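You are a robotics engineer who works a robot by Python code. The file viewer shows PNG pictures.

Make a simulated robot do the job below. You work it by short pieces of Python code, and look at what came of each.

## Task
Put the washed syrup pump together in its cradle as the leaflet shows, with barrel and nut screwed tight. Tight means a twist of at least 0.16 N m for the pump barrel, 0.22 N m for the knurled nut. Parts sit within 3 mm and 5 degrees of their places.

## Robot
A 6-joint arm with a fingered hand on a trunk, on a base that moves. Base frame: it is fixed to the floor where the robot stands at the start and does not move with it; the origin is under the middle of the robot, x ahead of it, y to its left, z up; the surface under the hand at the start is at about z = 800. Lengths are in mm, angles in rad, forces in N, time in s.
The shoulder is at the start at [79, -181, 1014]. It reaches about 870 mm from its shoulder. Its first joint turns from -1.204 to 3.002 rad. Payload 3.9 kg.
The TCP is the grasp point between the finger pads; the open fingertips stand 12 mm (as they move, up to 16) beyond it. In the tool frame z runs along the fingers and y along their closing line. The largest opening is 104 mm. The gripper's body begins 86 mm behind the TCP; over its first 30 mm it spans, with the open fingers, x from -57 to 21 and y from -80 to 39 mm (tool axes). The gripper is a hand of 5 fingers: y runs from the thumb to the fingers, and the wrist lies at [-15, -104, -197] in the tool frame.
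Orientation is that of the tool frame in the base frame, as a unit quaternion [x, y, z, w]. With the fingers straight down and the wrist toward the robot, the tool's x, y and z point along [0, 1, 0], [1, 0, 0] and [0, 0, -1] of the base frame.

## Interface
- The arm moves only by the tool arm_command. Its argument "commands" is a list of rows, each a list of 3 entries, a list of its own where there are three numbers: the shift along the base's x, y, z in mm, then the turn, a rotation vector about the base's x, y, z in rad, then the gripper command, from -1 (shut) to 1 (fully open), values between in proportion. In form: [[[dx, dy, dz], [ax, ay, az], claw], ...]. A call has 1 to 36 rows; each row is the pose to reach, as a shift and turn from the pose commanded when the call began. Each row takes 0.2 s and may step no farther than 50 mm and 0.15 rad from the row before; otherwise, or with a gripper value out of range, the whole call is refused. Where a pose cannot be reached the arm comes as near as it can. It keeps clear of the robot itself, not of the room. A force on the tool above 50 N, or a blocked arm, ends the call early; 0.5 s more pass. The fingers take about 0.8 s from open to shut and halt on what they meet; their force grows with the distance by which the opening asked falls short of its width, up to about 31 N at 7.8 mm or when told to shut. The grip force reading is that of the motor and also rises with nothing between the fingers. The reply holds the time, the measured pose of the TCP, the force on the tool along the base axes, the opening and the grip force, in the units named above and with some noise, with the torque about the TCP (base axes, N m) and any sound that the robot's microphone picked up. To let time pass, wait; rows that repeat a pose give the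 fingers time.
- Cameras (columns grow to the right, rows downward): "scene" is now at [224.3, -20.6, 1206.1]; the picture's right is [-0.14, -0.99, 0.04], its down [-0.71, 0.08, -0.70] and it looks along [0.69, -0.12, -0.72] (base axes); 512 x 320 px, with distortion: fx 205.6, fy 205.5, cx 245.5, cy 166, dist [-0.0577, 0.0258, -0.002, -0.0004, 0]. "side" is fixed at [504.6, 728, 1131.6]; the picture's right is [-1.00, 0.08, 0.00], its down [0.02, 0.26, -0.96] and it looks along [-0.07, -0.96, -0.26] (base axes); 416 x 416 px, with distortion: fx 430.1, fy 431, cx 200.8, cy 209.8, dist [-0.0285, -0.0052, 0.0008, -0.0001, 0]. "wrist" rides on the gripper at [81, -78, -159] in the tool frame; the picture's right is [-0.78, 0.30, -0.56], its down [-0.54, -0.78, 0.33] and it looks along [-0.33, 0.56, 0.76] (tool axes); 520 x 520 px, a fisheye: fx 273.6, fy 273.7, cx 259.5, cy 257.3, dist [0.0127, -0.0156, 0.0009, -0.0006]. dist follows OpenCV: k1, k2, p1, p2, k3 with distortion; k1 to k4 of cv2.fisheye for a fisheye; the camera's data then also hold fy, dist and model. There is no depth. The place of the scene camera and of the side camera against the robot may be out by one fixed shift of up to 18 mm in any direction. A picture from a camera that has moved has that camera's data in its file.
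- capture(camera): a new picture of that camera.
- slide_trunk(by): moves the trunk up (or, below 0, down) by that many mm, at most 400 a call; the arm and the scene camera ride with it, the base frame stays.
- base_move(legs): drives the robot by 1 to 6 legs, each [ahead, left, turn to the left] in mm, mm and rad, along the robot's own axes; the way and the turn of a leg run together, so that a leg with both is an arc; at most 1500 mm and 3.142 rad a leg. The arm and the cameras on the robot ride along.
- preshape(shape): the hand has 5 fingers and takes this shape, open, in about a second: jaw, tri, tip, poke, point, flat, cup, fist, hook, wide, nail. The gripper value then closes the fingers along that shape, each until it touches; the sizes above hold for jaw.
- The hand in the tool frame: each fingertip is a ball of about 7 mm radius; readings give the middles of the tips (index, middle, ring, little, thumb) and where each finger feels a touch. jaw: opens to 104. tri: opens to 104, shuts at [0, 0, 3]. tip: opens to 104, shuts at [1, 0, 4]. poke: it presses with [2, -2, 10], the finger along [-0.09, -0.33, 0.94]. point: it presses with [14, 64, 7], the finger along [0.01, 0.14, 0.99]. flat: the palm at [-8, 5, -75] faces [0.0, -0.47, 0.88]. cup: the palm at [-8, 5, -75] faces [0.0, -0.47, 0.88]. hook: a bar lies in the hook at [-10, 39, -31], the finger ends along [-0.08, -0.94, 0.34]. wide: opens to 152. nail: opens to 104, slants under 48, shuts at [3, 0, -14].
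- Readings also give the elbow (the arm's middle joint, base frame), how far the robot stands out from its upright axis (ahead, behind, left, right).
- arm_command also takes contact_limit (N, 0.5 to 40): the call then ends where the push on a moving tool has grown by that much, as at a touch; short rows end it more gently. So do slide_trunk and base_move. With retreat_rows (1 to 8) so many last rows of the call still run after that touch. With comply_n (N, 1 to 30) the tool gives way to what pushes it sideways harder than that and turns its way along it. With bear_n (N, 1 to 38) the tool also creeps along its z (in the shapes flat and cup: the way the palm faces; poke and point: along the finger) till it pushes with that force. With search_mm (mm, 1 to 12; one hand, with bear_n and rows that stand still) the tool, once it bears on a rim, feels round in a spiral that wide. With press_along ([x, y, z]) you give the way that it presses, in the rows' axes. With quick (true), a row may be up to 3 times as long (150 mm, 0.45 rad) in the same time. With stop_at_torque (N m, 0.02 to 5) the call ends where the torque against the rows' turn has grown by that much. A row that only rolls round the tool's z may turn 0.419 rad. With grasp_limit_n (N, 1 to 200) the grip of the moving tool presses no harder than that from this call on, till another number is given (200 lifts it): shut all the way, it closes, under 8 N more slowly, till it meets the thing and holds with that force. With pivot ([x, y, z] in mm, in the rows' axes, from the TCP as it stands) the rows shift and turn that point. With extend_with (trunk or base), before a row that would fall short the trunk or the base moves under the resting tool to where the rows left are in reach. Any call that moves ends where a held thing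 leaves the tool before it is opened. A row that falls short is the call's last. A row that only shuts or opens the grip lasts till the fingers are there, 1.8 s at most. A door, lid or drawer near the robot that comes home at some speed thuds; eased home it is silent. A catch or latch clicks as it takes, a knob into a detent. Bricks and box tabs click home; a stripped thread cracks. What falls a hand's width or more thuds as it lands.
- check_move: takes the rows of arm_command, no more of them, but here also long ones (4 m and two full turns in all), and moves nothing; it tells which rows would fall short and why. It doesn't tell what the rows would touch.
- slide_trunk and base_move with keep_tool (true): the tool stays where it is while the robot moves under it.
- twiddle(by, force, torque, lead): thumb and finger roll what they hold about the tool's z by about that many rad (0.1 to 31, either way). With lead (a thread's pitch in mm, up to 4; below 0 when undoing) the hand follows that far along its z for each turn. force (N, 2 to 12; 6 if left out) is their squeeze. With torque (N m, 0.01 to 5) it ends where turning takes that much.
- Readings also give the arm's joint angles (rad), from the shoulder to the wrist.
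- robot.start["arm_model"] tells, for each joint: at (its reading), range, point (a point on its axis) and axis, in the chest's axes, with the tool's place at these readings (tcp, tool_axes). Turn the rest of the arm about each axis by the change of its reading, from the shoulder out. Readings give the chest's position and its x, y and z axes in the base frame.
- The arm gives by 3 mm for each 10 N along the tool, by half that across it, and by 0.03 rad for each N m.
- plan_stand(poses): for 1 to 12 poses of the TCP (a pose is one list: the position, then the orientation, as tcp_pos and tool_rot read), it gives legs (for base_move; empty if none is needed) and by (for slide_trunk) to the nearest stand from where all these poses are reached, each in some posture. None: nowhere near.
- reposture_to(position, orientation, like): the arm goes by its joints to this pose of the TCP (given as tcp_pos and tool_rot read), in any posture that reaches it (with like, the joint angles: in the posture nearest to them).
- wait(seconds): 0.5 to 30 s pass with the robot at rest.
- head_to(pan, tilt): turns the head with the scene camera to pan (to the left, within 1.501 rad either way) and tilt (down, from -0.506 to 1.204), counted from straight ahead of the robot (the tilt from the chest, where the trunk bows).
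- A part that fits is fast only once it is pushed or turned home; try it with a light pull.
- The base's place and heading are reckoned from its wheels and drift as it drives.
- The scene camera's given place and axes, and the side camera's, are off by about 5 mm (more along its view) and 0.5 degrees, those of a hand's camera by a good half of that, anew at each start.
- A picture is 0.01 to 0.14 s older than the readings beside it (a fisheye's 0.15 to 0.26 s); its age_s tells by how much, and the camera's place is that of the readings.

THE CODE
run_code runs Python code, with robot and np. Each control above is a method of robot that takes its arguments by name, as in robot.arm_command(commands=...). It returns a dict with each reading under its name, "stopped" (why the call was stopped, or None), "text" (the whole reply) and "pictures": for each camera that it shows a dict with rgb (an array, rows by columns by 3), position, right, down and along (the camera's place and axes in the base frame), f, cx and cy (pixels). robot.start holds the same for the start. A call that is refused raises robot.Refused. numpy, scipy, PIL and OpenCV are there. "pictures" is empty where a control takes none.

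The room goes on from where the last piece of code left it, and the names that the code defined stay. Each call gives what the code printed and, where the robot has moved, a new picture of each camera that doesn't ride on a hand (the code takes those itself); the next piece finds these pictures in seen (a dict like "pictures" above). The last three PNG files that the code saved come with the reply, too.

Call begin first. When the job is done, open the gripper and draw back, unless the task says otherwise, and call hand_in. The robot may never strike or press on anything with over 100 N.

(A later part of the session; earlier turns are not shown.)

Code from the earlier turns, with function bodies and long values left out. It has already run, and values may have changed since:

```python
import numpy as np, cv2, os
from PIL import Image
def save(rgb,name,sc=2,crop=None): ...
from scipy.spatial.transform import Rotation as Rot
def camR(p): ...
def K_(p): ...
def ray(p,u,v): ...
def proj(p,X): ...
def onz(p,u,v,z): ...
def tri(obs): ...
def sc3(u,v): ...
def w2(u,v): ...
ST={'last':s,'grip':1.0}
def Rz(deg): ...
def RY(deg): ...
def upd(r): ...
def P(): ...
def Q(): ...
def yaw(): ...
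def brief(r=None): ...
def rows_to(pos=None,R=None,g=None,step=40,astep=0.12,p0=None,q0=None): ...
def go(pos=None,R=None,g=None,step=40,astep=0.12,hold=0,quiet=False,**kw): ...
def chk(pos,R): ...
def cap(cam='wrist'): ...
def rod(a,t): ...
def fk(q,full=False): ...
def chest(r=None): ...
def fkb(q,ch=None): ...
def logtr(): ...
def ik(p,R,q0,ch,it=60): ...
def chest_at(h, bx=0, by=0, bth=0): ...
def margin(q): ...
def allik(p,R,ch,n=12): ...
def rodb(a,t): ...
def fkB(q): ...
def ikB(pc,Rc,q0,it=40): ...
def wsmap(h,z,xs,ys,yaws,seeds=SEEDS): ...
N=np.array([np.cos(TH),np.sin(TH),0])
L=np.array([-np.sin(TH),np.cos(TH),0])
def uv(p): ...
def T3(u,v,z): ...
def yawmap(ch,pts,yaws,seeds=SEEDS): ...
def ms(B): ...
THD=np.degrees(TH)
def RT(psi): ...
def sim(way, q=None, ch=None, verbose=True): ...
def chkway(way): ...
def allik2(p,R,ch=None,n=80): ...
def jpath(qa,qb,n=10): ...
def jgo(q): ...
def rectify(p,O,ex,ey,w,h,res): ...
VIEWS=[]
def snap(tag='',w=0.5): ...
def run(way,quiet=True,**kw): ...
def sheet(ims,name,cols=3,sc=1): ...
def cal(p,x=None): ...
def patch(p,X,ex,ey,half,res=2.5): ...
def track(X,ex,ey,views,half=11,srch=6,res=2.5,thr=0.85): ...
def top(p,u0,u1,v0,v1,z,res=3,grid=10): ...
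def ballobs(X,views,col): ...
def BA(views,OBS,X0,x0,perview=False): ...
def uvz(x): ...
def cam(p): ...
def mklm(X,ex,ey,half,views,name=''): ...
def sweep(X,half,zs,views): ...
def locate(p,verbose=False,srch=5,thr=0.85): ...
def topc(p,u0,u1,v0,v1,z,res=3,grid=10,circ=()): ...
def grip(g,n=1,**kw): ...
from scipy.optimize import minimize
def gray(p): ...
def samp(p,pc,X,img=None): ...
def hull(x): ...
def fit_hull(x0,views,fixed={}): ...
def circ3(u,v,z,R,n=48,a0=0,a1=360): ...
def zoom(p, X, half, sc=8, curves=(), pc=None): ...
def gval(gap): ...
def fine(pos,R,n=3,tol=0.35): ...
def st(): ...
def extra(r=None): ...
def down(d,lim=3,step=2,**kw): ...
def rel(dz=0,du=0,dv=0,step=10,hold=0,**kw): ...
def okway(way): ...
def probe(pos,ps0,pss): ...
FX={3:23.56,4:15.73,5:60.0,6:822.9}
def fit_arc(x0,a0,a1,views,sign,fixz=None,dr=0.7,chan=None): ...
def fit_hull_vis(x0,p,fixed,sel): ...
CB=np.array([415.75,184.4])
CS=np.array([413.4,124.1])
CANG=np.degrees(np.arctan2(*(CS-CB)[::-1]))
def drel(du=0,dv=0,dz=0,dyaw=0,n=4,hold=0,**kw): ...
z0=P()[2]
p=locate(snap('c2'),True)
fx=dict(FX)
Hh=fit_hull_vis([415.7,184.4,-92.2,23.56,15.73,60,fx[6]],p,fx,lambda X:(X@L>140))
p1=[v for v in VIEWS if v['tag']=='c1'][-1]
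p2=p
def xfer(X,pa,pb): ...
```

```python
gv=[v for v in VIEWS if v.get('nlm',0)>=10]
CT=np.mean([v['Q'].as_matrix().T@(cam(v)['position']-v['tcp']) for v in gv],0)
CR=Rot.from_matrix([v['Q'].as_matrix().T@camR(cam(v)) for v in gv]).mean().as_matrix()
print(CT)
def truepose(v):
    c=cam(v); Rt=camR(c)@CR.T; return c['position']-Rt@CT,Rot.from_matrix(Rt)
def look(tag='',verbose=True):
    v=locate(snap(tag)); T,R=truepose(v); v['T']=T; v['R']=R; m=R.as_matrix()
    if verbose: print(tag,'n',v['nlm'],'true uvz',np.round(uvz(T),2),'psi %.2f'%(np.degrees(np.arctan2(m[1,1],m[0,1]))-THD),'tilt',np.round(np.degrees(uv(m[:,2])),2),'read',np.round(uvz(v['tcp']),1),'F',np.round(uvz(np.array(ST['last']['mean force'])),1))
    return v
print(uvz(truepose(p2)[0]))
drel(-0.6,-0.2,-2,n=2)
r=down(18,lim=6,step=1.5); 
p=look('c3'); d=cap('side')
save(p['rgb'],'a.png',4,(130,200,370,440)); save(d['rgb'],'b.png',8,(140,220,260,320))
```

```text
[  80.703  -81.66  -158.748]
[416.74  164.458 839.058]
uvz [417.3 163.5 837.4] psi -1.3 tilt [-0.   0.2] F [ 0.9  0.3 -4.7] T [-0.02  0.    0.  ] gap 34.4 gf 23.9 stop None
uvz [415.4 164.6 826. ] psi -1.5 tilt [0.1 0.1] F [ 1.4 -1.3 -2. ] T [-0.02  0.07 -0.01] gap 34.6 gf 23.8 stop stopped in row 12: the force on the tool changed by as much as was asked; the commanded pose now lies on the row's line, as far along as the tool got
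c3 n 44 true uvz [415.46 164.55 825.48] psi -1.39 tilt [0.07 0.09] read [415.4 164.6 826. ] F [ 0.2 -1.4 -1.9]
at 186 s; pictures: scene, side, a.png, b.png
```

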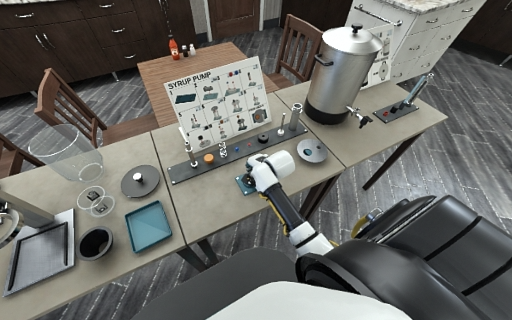

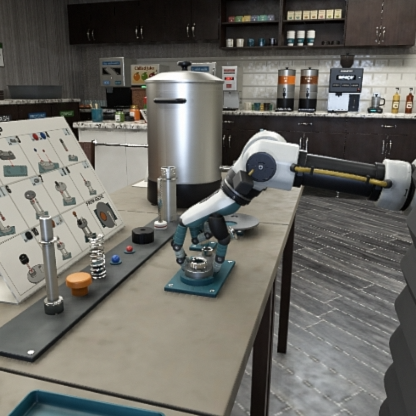

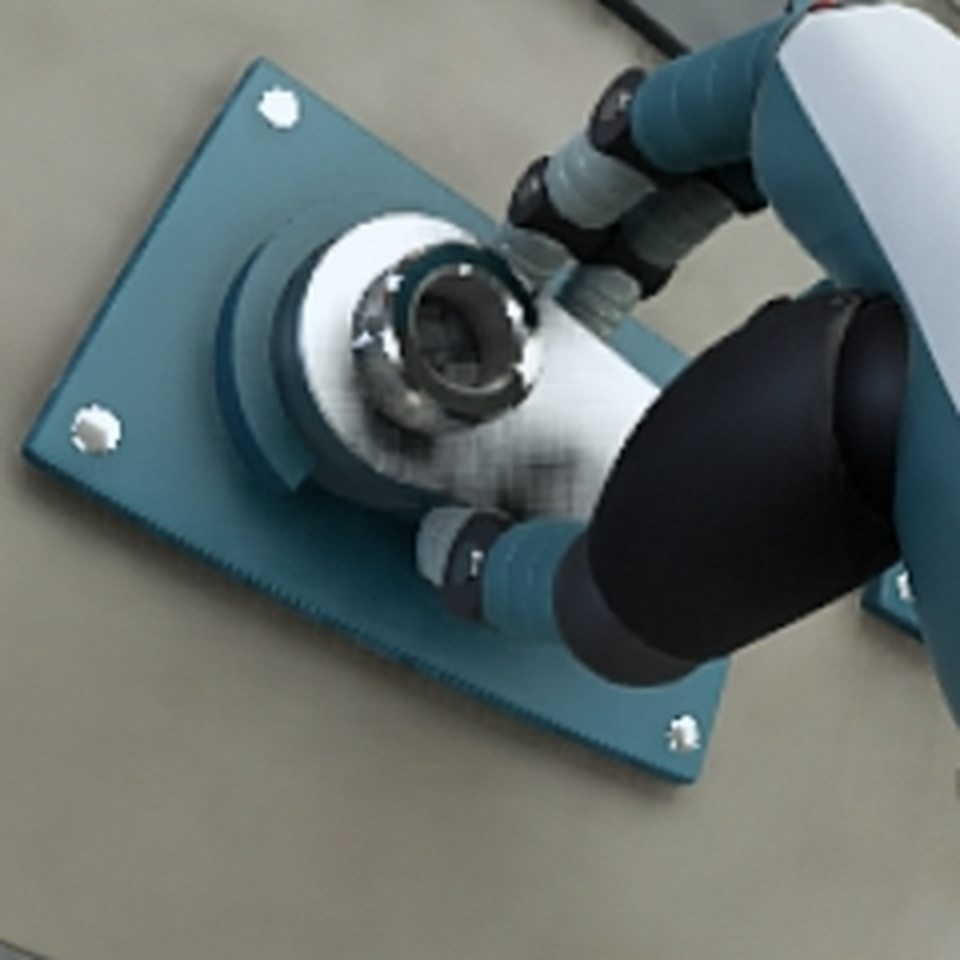

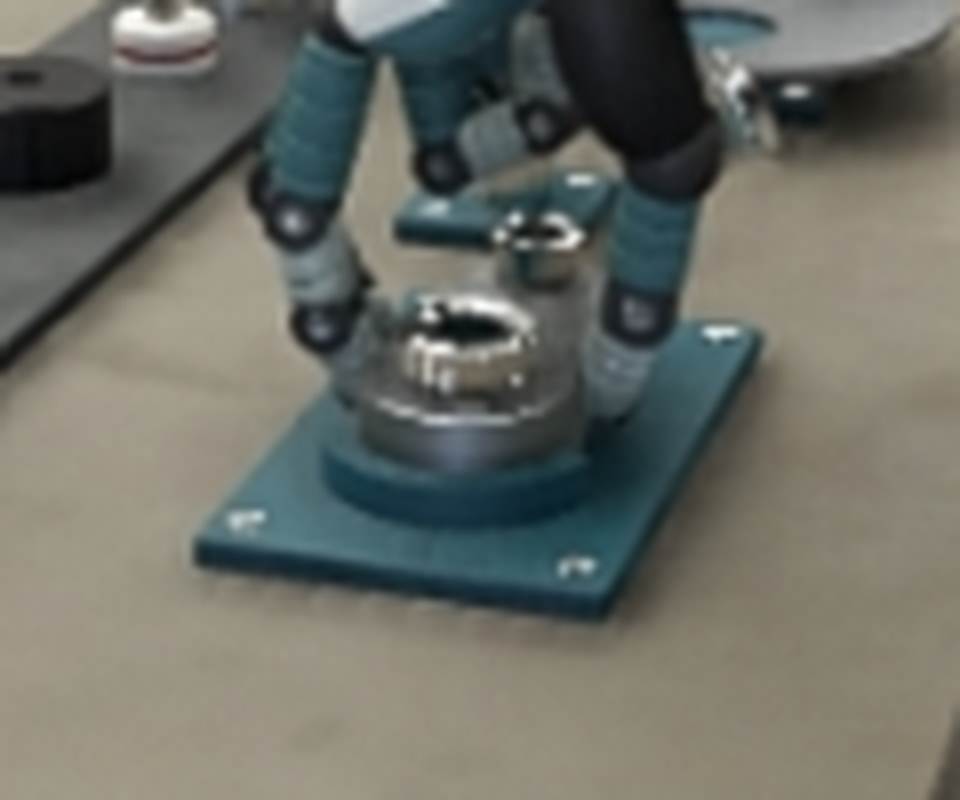

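```python
drel(dz=-2.5,n=3,hold=2); p=look('c4')
if ST['last']['mean force'][2]>-1:
    grip(gval(64),2); rel(dz=50,step=10)
    a=look('c5'); run([(T3(420,130,890),RT(10))]); b=look('c6'); run([(T3(440,150,890),RT(60))]); c=look('c7')
    fx=dict(FX); fx.pop(6)
    H=fit_hull([*CB,CANG,23.56,15.73,60,830],[a,b,c],fx); print(H)
    sheet([topc(x,375,455,95,225,H[6],4.5) for x in (a,b,c)],'a.png',3)
```

```text
uvz [415.3 164.5 825.7] psi -1.5 tilt [0.1 0.1] F [ 1.4 -0.   1.7] T [-0.05  0.05 -0.02] gap 34.5 gf 24.1 stop None
c4 n 44 true uvz [415.34 164.47 825.14] psi -1.38 tilt [0.14 0.13] read [415.5 164.4 825.6] F [1.5 0.2 2.6]
uvz [414.9 164.7 872.2] psi -1.3 tilt [0.6 0. ] F [ 1.  -0.3  0.6] T [ 0.03 -0.02 -0.04] gap 63.9 gf 0.1 stop None
c5 n 49 true uvz [415.73 163.82 872.26] psi -1.37 tilt [ 0.48 -0.01] read [414.9 164.7 871.9] F [ 0.1 -0.4  0.1]
c6 n 46 true uvz [420.42 128.93 890.56] psi 10.02 tilt [-0.19 -0.19] read [421.  128.6 889.6] F [ 0.  -0.3  0.3]
c7 n 18 true uvz [440.59 150.68 889.69] psi 60.11 tilt [-0.07 -0.15] read [440.5 150.2 891.5] F [ 0.2 -0.  -0.1]
[415.122 184.738 -90.981  23.56   15.73   60.    831.028]
at 197 s; pictures: scene, side, a.png
```

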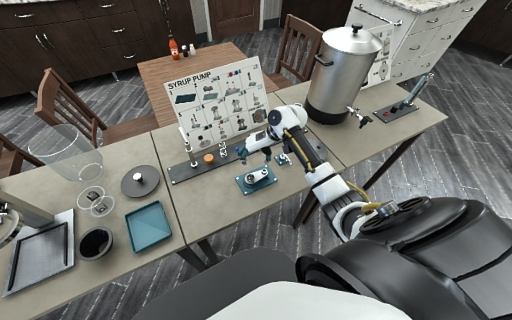

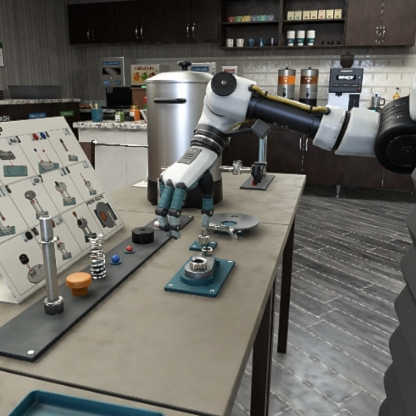

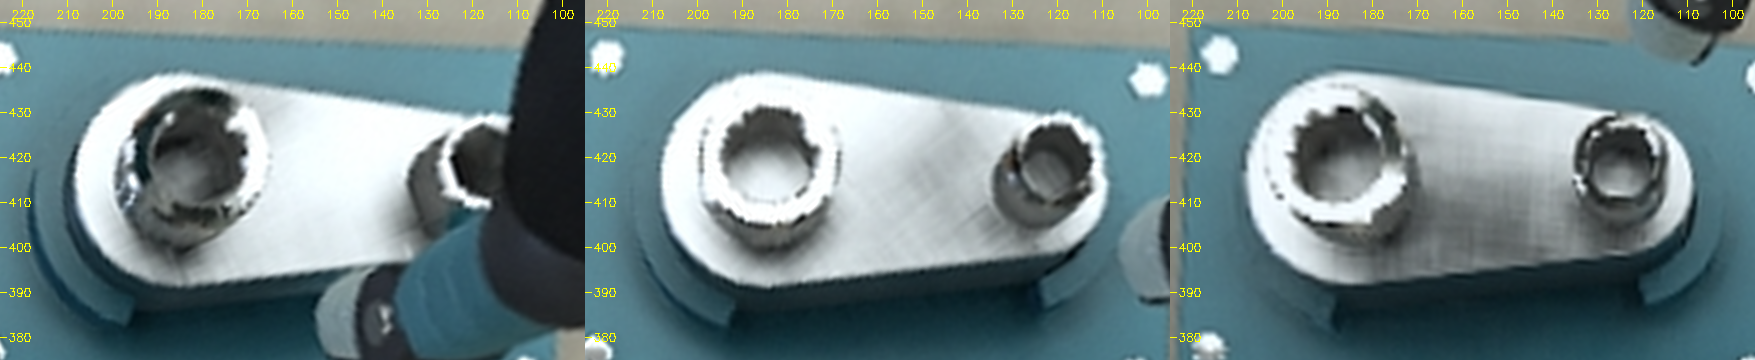

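```python
HB=np.array(H[:2]); an=np.radians(H[2]); HS=HB+60*np.array([np.cos(an),np.sin(an)]); print(HB,HS)
run([(T3(480,140,930),RT(10))])
upd(robot.preshape(shape='tip')); grip(gval(34))
run([(T3(570,110,900),RT(0))]); a=look('b1')
run([(T3(585,156.5,860),RT(0))]); b=look('b2')
def ballfit(X,R,views,col):
    out=[]
    def f(x):
        tot=0
        for v in views:
            c=cam(v); d=x[:3]-c['position']; d/=np.linalg.norm(d); ex=np.cross(d,[0,0,1]); ex/=np.linalg.norm(ex); ey=np.cross(d,ex)
            t=np.linspace(0,2*np.pi,36,endpoint=False); n=np.outer(np.cos(t),ex)+np.outer(np.sin(t),ey)
            im=v['rgb'].astype(np.float32); im=(im[...,2]-im[...,1]) if col=='b' else (im[...,0]-im[...,1])
            tot+=np.sum(np.clip(samp(v,c,x[:3]+(x[3]-.8)*n,im)-samp(v,c,x[:3]+(x[3]+.8)*n,im),-10,40))
        return -tot
    return minimize(f,np.r_[X,R],method='Powell',options=dict(xtol=0.02,direc=np.eye(4)*0.3)).x
vs=[VIEWS[i] for i in (0,1,2,3,4,5,6,7)]+[a]
BB=ballfit(T3(585.1,156.5,817.4),8.3,vs+[b],'b'); RB=ballfit(T3(582.8,96.3,816.2),6.4,vs,'r'); print(uvz(BB[:3]),BB[3],uvz(RB[:3]),RB[3])
sheet([zoom(a,BB[:3],20,10),zoom(a,RB[:3],20,10),zoom(VIEWS[4],RB[:3],20,10),zoom(b,BB[:3]+[0,0,20],40,5)],'a.png',4)
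```

```text
[415.122 184.738] [414.095 124.746]
b1 n 38 true uvz [570.93 109.14 899.59] psi 0.15 tilt [-0.25 -0.02] read [571.5 110.4 899. ] F [ 0.1 -0.1 -0.3]
b2 n 35 true uvz [584.7  155.5  861.89] psi 0.12 tilt [0.38 0.27] read [584.7 154.2 861.2] F [-0.1  0.   0.2]
[584.992 156.499 817.877] 7.707273974233506 [582.405  96.522 816.252] 6.149434739789626
at 206 s; pictures: scene, side, a.png
```

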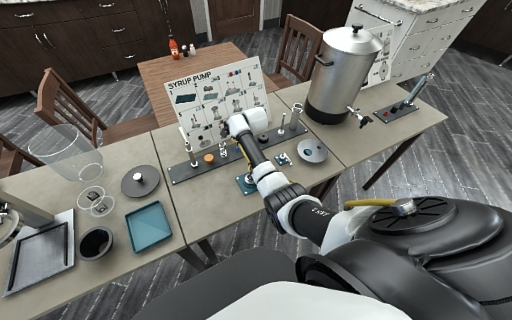

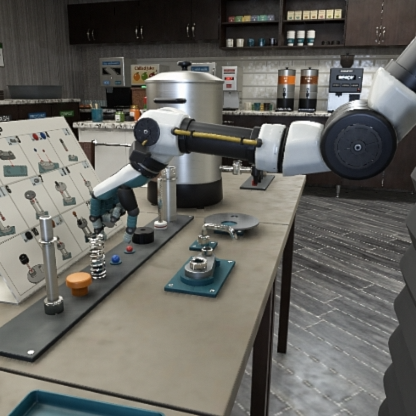

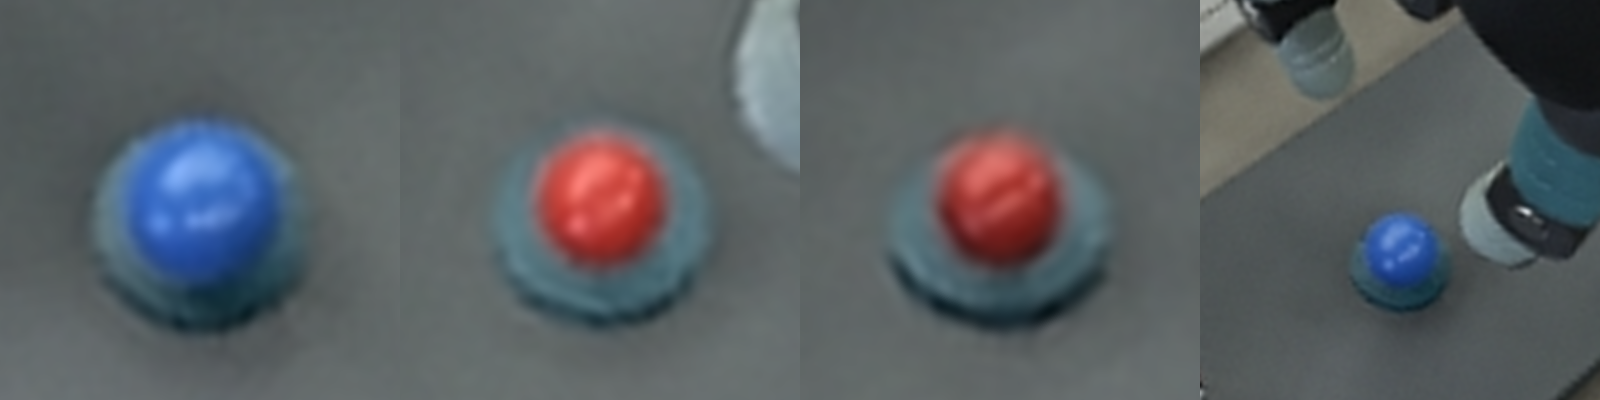

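```python
def shift(d,w=np.zeros(3),step=6,astep=0.05,hold=0,**kw):
    d=np.array(d,float); w=np.array(w,float); n=int(max(1,np.ceil(np.linalg.norm(d)/step),np.ceil(np.linalg.norm(w)/astep)))
    rows=[[(d*(i+1)/n).tolist(),(w*(i+1)/n).tolist(),ST['grip']] for i in range(n)]
    return upd(robot.arm_command(commands=rows+[rows[-1]]*hold,**kw))
def servo(X,R,n=4,tol=0.45,atol=0.25,v=None,tag='sv',**kw):
    v=v or look(tag,False)
    for i in range(n):
        d=X-v['T']; w=(R*v['R'].inv()).as_rotvec()
        if np.linalg.norm(d)<tol and np.degrees(np.linalg.norm(w))<atol: break
        r=shift(d,w,**kw); v=look(tag,False)
        if r['stopped']: print('STOP',r['stopped']); break
    print('servo',i,'n',v['nlm'],'err',np.round(uvz(v['T']-X),2),'rot',np.round(np.degrees(uvz((v['R']*R.inv()).as_rotvec())),2),'F',np.round(uvz(np.array(ST['last']['mean force'])),1))
    return v
G=BB[:3]+[0,0,3.7]+0.5*N
v=servo(G+[0,0,14],RT(0),v=b,contact_limit=4)
v=servo(G,RT(0),v=v,contact_limit=4); print(ST['last']['fingertips'])
sheet([zoom(v,BB[:3],35,8)],'a.png',1)
```

```text
servo 3 n 34 err [ 0.56 -0.17 -0.48] rot [-0.03  0.02  0.13] F [0.3 0.1 0. ]
servo 3 n 30 err [-0.07  0.23 -0.29] rot [0.26 0.37 0.15] F [0.3 0.1 0.6]
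[[0.3, 23.5, 5.0], [-9.6, -3.9, -47.3], [-25.2, -6.6, -55.7], [-36.2, -7.6, -62.1], [-0.3, -24.4, 3.4]]
at 216 s; pictures: scene, side, a.png
```

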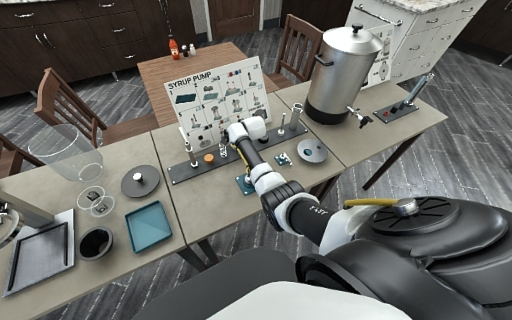

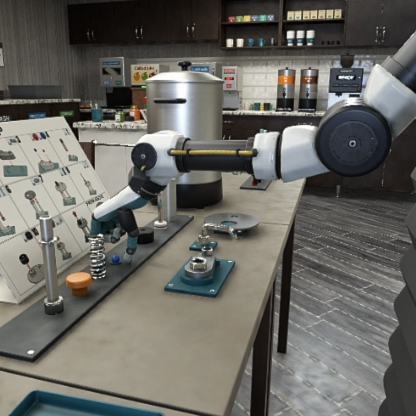

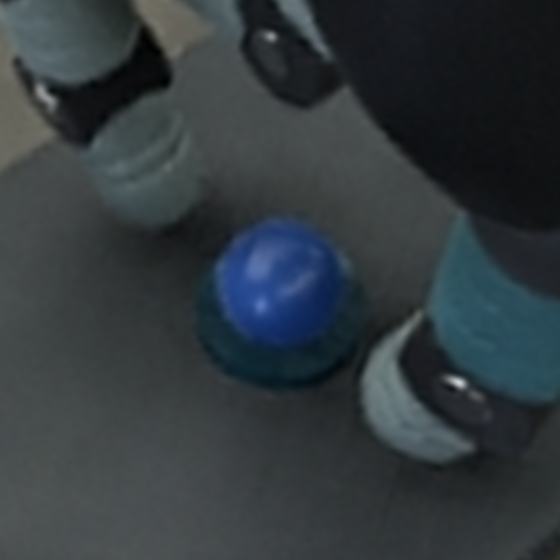

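```python
grip(gval(22),2)
r=grip(-1,4,grasp_limit_n=5); st(); extra()
a=look('bg')
r=rel(dz=10,step=3,hold=1); extra()
b=look('bl')
sheet([zoom(a,BB[:3],35,8),zoom(b,BB[:3]+[0,0,10],35,8)],'a.png',2)
```

```text
uvz [586.4 157.1 821.2] psi 0.2 tilt [-0.4  0.3] F [ 0.2 -0.2 -0.2] T [0.06 0.01 0.01] gap 6.8 gf 5.4 stop None
mean force: [0.08, -0.23, -0.15]
fingertips: [[1.7, 10.5, 4.5], [-9.4, -3.3, -53.3], [-25.2, -7.5, -62.9], [-36.3, -7.7, -67.6], [-0.1, -13.7, 4.2]]
touch: [[0.7, 7.3, 4.7], -, -, -, [-0.2, -8.0, 3.7]]
joints allow a turn about the tool's z of: [1.222, -0.698]
bg n 30 true uvz [585.93 157.07 821.35] psi 0.16 tilt [-0.33  0.25] read [586.4 157.1 821.2] F [-0.2  0.2 -0.2]
uvz [585.7 156.8 831. ] psi 0.2 tilt [-0.2  0.3] F [-0.1 -1.3 -0.6] T [ 0.03 -0.02  0.01] gap 6.8 gf 5.5 stop None
fingertips: [[1.7, 10.5, 4.5], [-8.1, -3.0, -56.9], [-25.6, -6.1, -64.7], [-36.1, -7.1, -69.2], [-0.1, -13.7, 4.2]]
touch: [[0.0, 6.9, 5.0], -, -, -, [0.3, -7.8, 3.8]]
joints allow a turn about the tool's z of: [1.396, -0.698]
bl n 33 true uvz [585.37 156.42 831.3 ] psi 0.13 tilt [-0.34  0.24] read [585.9 157.1 830.6] F [ 0.2  0.4 -0.4]
at 221 s; pictures: scene, side, a.png
```

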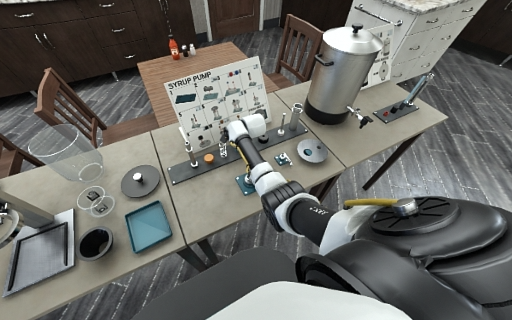

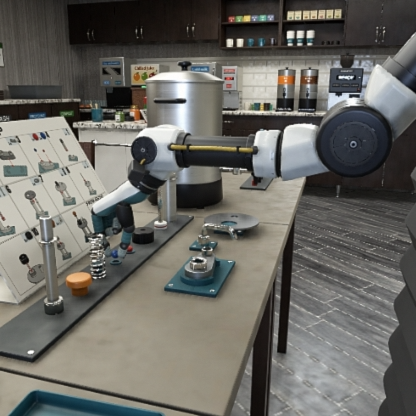

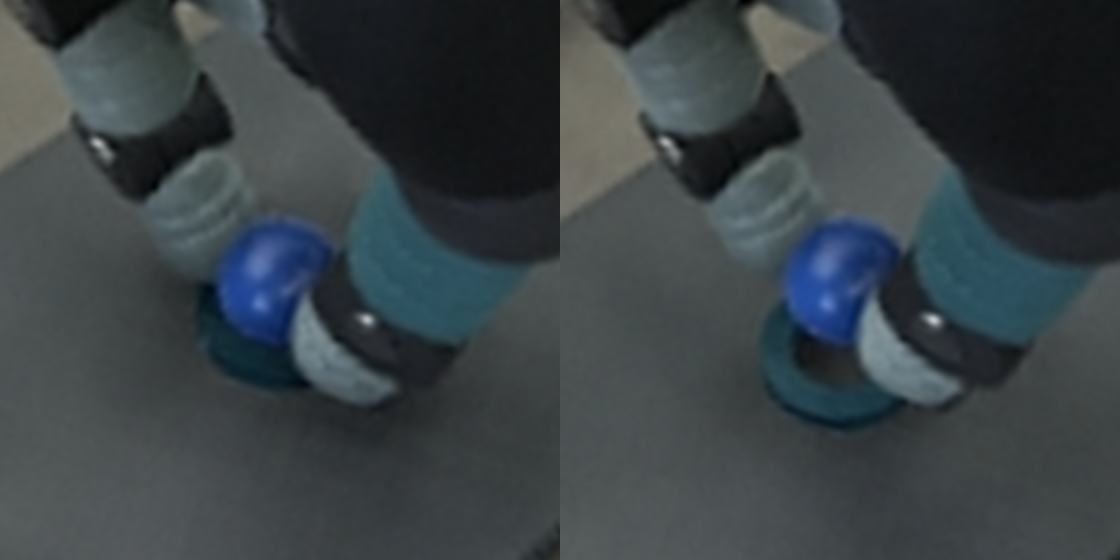

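```python
def intool(v,X): return v['R'].as_matrix().T@(X-v['T'])
ob=intool(a,BB[:3]); print(ob)
rel(dz=50,step=12)
R=RT(15); run([(T3(*HB,880),R)],step=20)
tg=T3(*HB,851)-R.apply(ob)
v=servo(tg+[0,0,8],R,contact_limit=3); extra()
v=servo(tg,R,v=v,contact_limit=2.5,n=2); extra()
d=cap('side')
sheet([zoom(v,T3(*HB,848),35,8),zoom(d,T3(*HB,848),35,8)],'a.png',2)
```

```text
[-0.588 -0.917  3.478]
uvz [586.8 156.1 882.6] psi 0.2 tilt [-0.4  0.3] F [-0.5 -0.4 -0.3] T [-0.03 -0.02 -0.05] gap 8.3 gf 5.0 stop None
servo 3 n 49 err [-0.25  0.16 -0.3 ] rot [-0.31 -0.05  0.1 ] F [-0.2  0.3 -0. ]
mean force: [-0.08, 0.38, -0.04]
fingertips: [[1.7, 10.5, 4.5], [-8.1, -3.0, -56.9], [-25.0, -4.9, -63.5], [-36.9, -6.7, -68.8], [0.1, -14.1, 3.7]]
touch: [[1.4, 6.5, 5.0], -, -, -, [-0.4, -7.6, 3.8]]
servo 1 n 48 err [0.4  0.38 0.18] rot [-0.16  0.02  0.09] F [ 0.  -0.2 -0.4]
mean force: [-0.07, -0.21, -0.41]
fingertips: [[1.7, 10.5, 4.5], [-8.1, -3.0, -56.9], [-25.0, -4.9, -63.5], [-36.9, -6.7, -68.8], [0.9, -14.5, 2.8]]
touch: [[1.2, 7.4, 5.6], -, -, -, [0.1, -7.8, 3.9]]
at 233 s; pictures: scene, side, a.png
```

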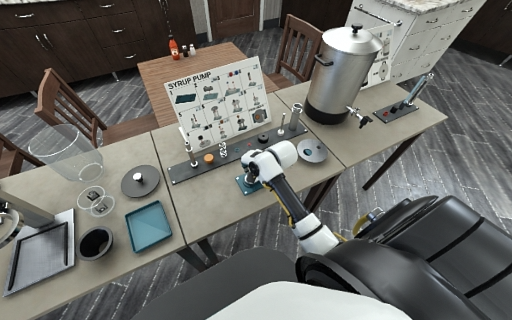

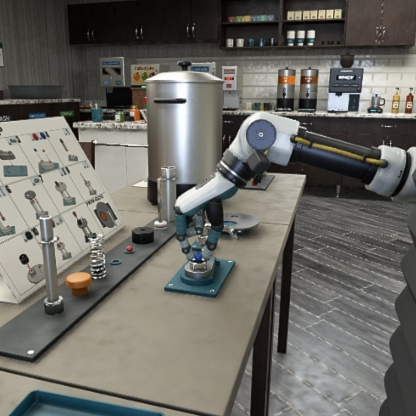

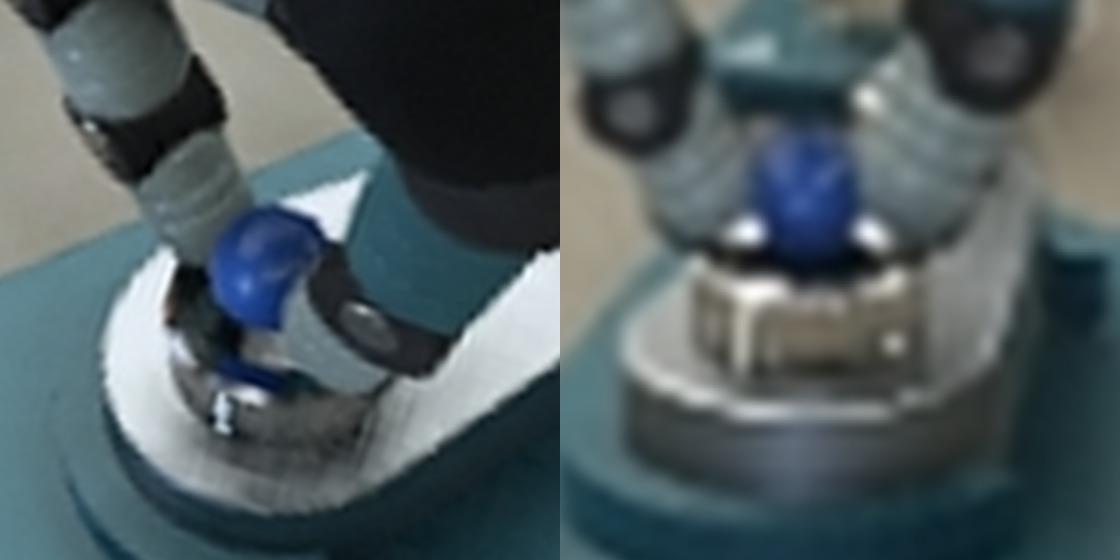

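```python
def opento(gaps):
    r=upd(robot.arm_command(commands=[[[0,0,0],[0,0,0],gval(g)] for g in gaps])); ST['grip']=gval(gaps[-1]); st(); extra(); return r
drel(dz=-1,n=1,contact_limit=2)
opento([14,18,22,26,26])
rel(dz=35,step=8)
v=look('b3'); d=cap('side')
sheet([zoom(v,T3(*HB,843),35,8),zoom(d,T3(*HB,843),35,8)],'a.png',2)
```

```text
uvz [416.7 187.  855.3] psi 15.1 tilt [-0.  -0.3] F [-0.8 -0.3  0.2] T [ 0.01 -0.01 -0.03] gap 8.5 gf 5.0 stop None
uvz [416.7 187.  855.3] psi 15.1 tilt [-0.  -0.3] F [ 0.1 -0.1  0.1] T [ 0.01  0.03 -0.01] gap 27.5 gf 0.1 stop None
mean force: [0.08, -0.11, 0.08]
fingertips: [[0.2, 19.5, 4.1], [-8.9, -3.7, -46.8], [-25.2, -5.7, -55.6], [-37.2, -8.0, -62.5], [0.4, -21.3, 3.4]]
joints allow a turn about the tool's z of: [0.524, -1.745]
uvz [415.6 185.8 888. ] psi 15.1 tilt [ 0.1 -0.2] F [-0.3 -0.2 -1.3] T [-0.01  0.03  0.01] gap 27.9 gf 0.0 stop None
b3 n 48 true uvz [415.89 185.33 888.43] psi 15.08 tilt [ 0.06 -0.16] read [415.5 185.7 887.7] F [ 0.2  0.1 -0.1]
at 237 s; pictures: scene, side, a.png
```

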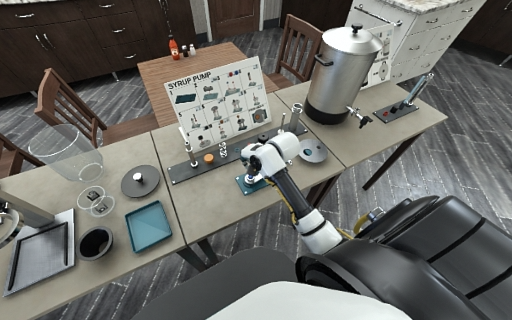

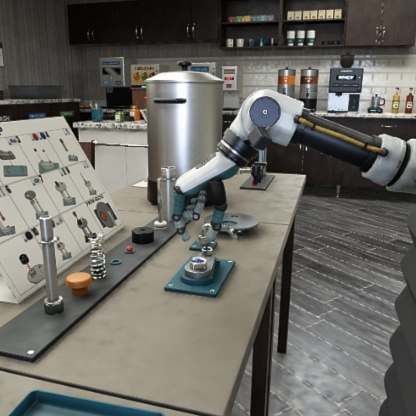

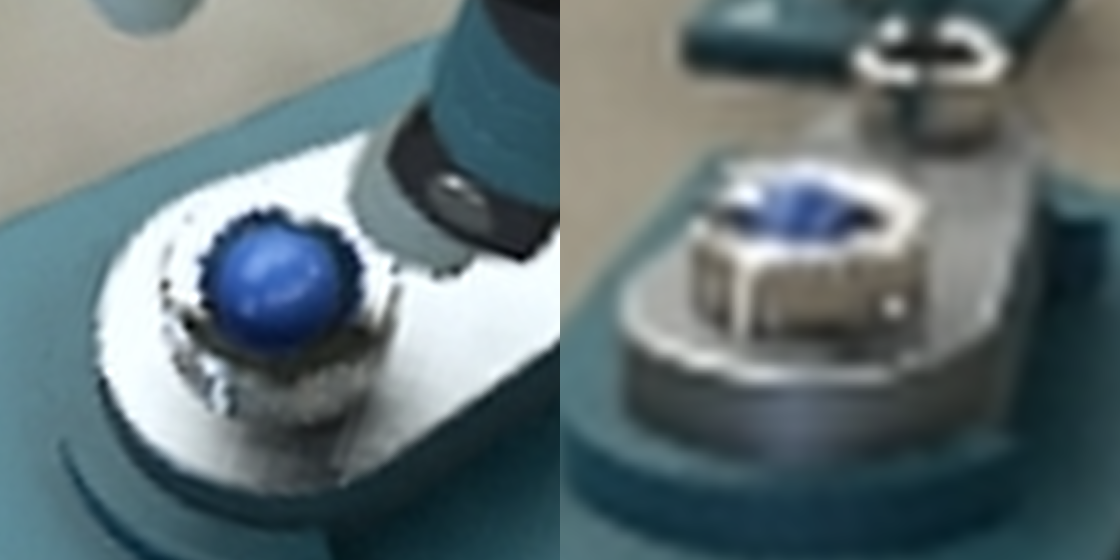

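```python
vs=[VIEWS[i] for i in (0,1,2,3,4,5,6,7)]+[x for x in VIEWS if x['tag'] in('b1',)]
grip(gval(30))
run([(T3(500,120,900),RT(5)),(T3(582.9,96.5,860),RT(0))],step=25)
G=RB[:3]+[0,0,4.2]+0.9*N
v=servo(G+[0,0,12],RT(0),contact_limit=3)
rr=uvz(RB[:3])
sheet([zoom(x,RB[:3]-[0,0,3],18,11,[circ3(rr[0],rr[1],811,11)[0],circ3(rr[0],rr[1],808,11,24,110,250)[0]]) for x in (vs[4],vs[-1],v)],'a.png',3)
```

```text
servo 3 n 27 err [-0.45  0.48 -0.85] rot [ 0.09 -0.1   0.04] F [ 0.2 -0.4 -0.7]
at 248 s; pictures: scene, side, a.png
```

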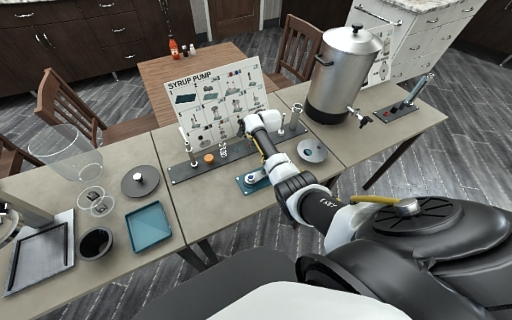

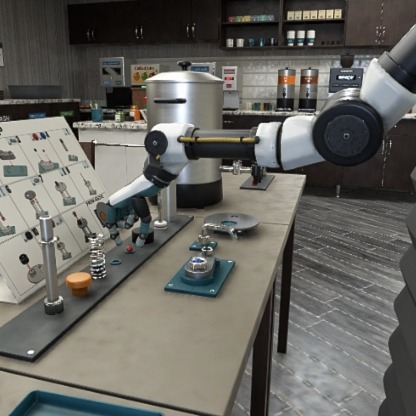

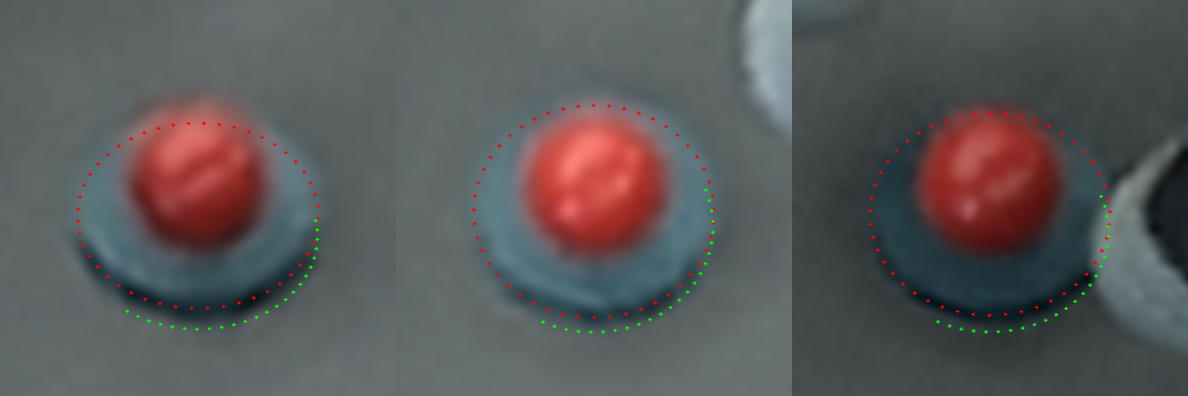

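```python
G=np.r_[RB[:2],821.2]+0.9*N
v=servo(G,RT(0),v=v,contact_limit=3)
grip(gval(19),2)
r=grip(-1,4,grasp_limit_n=5); st(); extra()
a=look('rg')
r=rel(dz=10,step=3,hold=1); extra()
b=look('rl')
sheet([zoom(a,RB[:3],35,8),zoom(b,RB[:3]+[0,0,10],35,8)],'a.png',2)
```

```text
servo 3 n 25 err [-0.47  0.28 -0.04] rot [0.2  0.02 0.02] F [ 0.2 -0.1 -0.2]
uvz [583.4  97.8 821.7] psi -0.0 tilt [-0.   0.2] F [-0.2  0.1  0.7] T [-0.04 -0.    0.  ] gap 4.5 gf 4.8 stop None
mean force: [-0.17, 0.18, 0.74]
fingertips: [[0.9, 11.4, 3.7], [-7.4, -4.7, -54.2], [-24.6, -6.5, -61.9], [-35.9, -7.5, -66.6], [-0.4, -10.6, 2.8]]
touch: [[0.9, 6.4, 6.2], -, -, -, [0.1, -4.9, 5.2]]
joints allow a turn about the tool's z of: [1.222, -0.524]
rg n 25 true uvz [583.29  97.17 821.6 ] psi 0.03 tilt [-0.01  0.2 ] read [583.4  97.8 821.7] F [-1.3 -0.   1.5]
uvz [582.4  96.4 830.1] psi -0.0 tilt [-0.  -0.4] F [-0.  -0.5  0.3] T [ 0.   -0.01 -0.01] gap 4.4 gf 4.8 stop None
fingertips: [[1.0, 10.4, 4.8], [-7.9, -2.3, -56.7], [-25.1, -4.7, -64.0], [-35.4, -6.6, -68.7], [-0.4, -10.6, 2.8]]
touch: [[1.2, 6.3, 6.1], -, -, -, [0.1, -5.5, 4.8]]
joints allow a turn about the tool's z of: [1.396, -0.524]
rl n 26 true uvz [583.46  96.91 830.81] psi 0.04 tilt [ 0.14 -0.38] read [582.3  96.4 830.1] F [-0.1  0.2  0.2]
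at 258 s; pictures: scene, side, a.png
```

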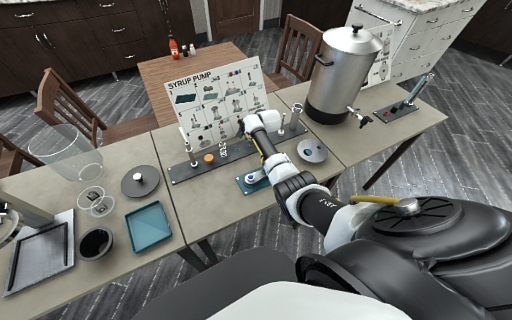

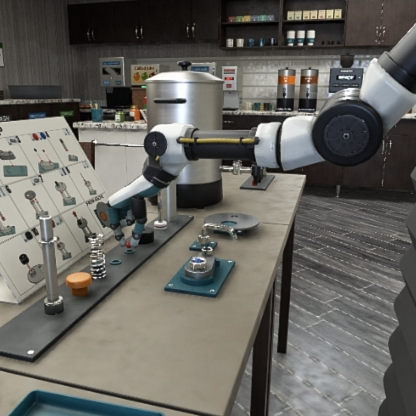

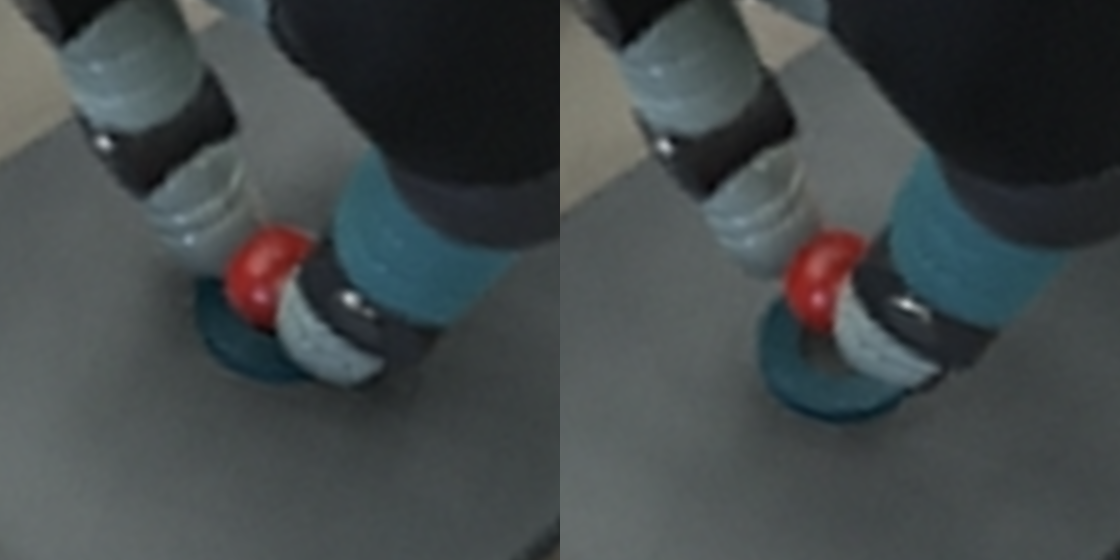

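```python
ob=intool(a,RB[:3]); print(ob)
rel(dz=40,step=14); extra()
R=RT(5); run([(T3(*HS,868),R)],step=25); extra()
v=look('r1')
Xb=v['T']+v['R'].apply(ob)
sheet([zoom(v,Xb,35,8),zoom(cap('side'),Xb,35,8)],'a.png',2)
```

```text
[-0.662 -0.884  5.349]
uvz [583.6  96.7 870.7] psi -0.0 tilt [ 0.1 -0.4] F [0.7 0.1 0.3] T [0.01 0.03 0.03] gap 4.2 gf 4.8 stop None
fingertips: [[1.0, 10.4, 4.8], [-7.9, -2.3, -56.7], [-25.1, -4.7, -64.0], [-37.6, -6.9, -69.0], [-0.4, -10.6, 2.8]]
touch: [[1.2, 6.8, 5.6], -, -, -, [0.4, -6.0, 4.8]]
joints allow a turn about the tool's z of: [1.571, -0.698]
fingertips: [[1.1, 8.9, 3.6], [-7.9, -2.3, -56.7], [-25.1, -4.7, -64.0], [-37.4, -6.1, -70.1], [0.6, -11.1, 4.1]]
touch: [[0.1, 6.1, 6.7], -, -, -, [0.2, -6.1, 6.5]]
joints allow a turn about the tool's z of: [2.269, -1.745]
r1 n 49 true uvz [412.28 124.1  868.36] psi 4.77 tilt [0.03 0.03] read [412.2 124.7 868.4] F [0.1 0.3 0.4]
at 262 s; pictures: scene, side, a.png
```

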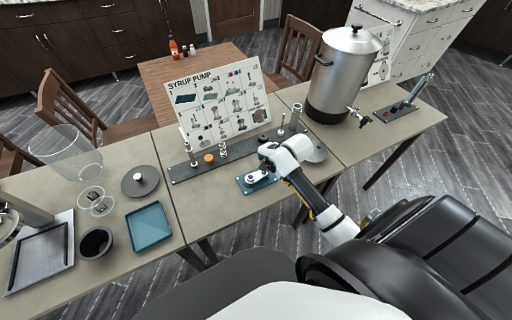

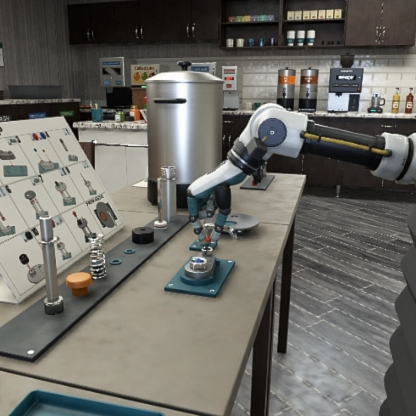

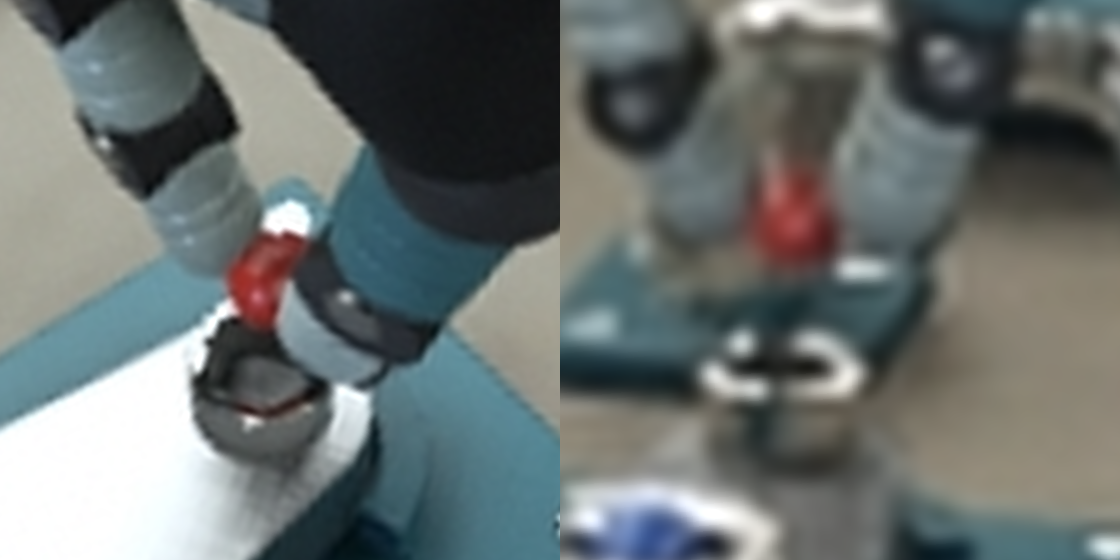

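```python
ob=np.array([-0.5,-0.8,6.2])
tg=T3(*HS,849.5)-R.apply(ob)
v=servo(tg,R,v=v,contact_limit=2.5,n=2,tol=0.7); extra()
sheet([zoom(v,T3(*HS,847),30,9,[circ3(*HS,843,10)[0]]),zoom(cap('side'),T3(*HS,847),30,9)],'a.png',2)
```

```text
servo 1 n 46 err [ 0.08 -0.38 -0.21] rot [ 0.08 -0.    0.28] F [ 0.1 -0.1  0.3]
mean force: [0.03, -0.11, 0.28]
fingertips: [[1.1, 8.9, 3.6], [-7.9, -2.3, -56.7], [-25.1, -4.7, -64.0], [-37.4, -6.1, -70.1], [-0.8, -11.4, 3.0]]
touch: [[1.2, 6.3, 6.0], -, -, -, [0.1, -6.0, 5.1]]
at 264 s; pictures: scene, side, a.png
```

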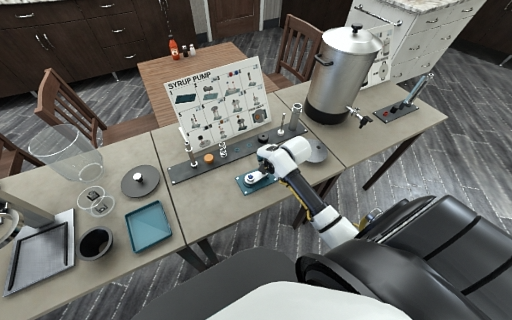

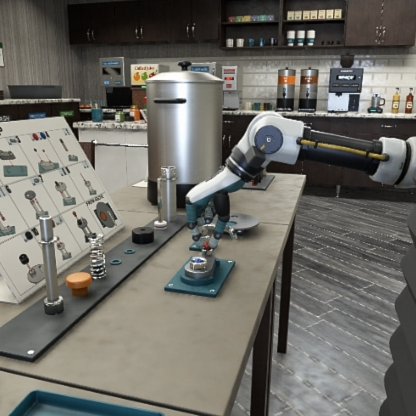

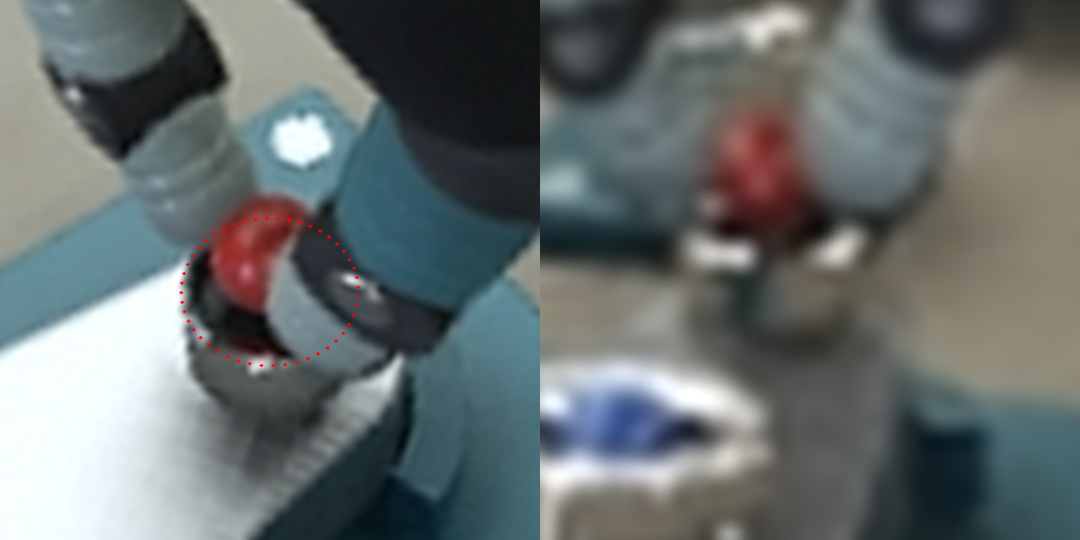

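```python
drel(du=-0.7,dz=-2,n=2,contact_limit=2)
opento([11,15,19,23,23])
rel(dz=40,step=8)
run([(T3(420,100,900),RT(10))]); v=look('r3'); d=cap('side')
sheet([zoom(v,T3(415,155,843),55,8),zoom(d,T3(415,155,843),55,8)],'a.png',2)
```

```text
uvz [414.1 124.9 852.7] psi 5.2 tilt [-0.   0.2] F [ 0.2  0.5 -0.6] T [-0.02  0.    0.  ] gap 5.4 gf 5.5 stop None
uvz [414.1 124.9 852.9] psi 5.2 tilt [-0.   0.2] F [ 0.1  0.  -0.2] T [0. 0. 0.] gap 20.6 gf 0.0 stop None
mean force: [0.12, -0.02, -0.24]
fingertips: [[-0.5, 18.1, 3.9], [-7.5, -3.9, -47.1], [-25.3, -7.0, -56.1], [-36.1, -8.2, -61.5], [0.0, -20.3, 2.8]]
joints allow a turn about the tool's z of: [2.443, -1.92]
uvz [413.4 125.2 894.2] psi 5.2 tilt [0.1 0.1] F [ 0.5  0.6 -1.2] T [-0.03  0.03  0.02] gap 20.6 gf 0.1 stop None
r3 n 49 true uvz [420.81  99.15 899.82] psi 9.83 tilt [-0.04  0.12] read [421.3  98.7 899.3] F [ 0.1  0.2 -0.1]
at 270 s; pictures: scene, side, a.png
```

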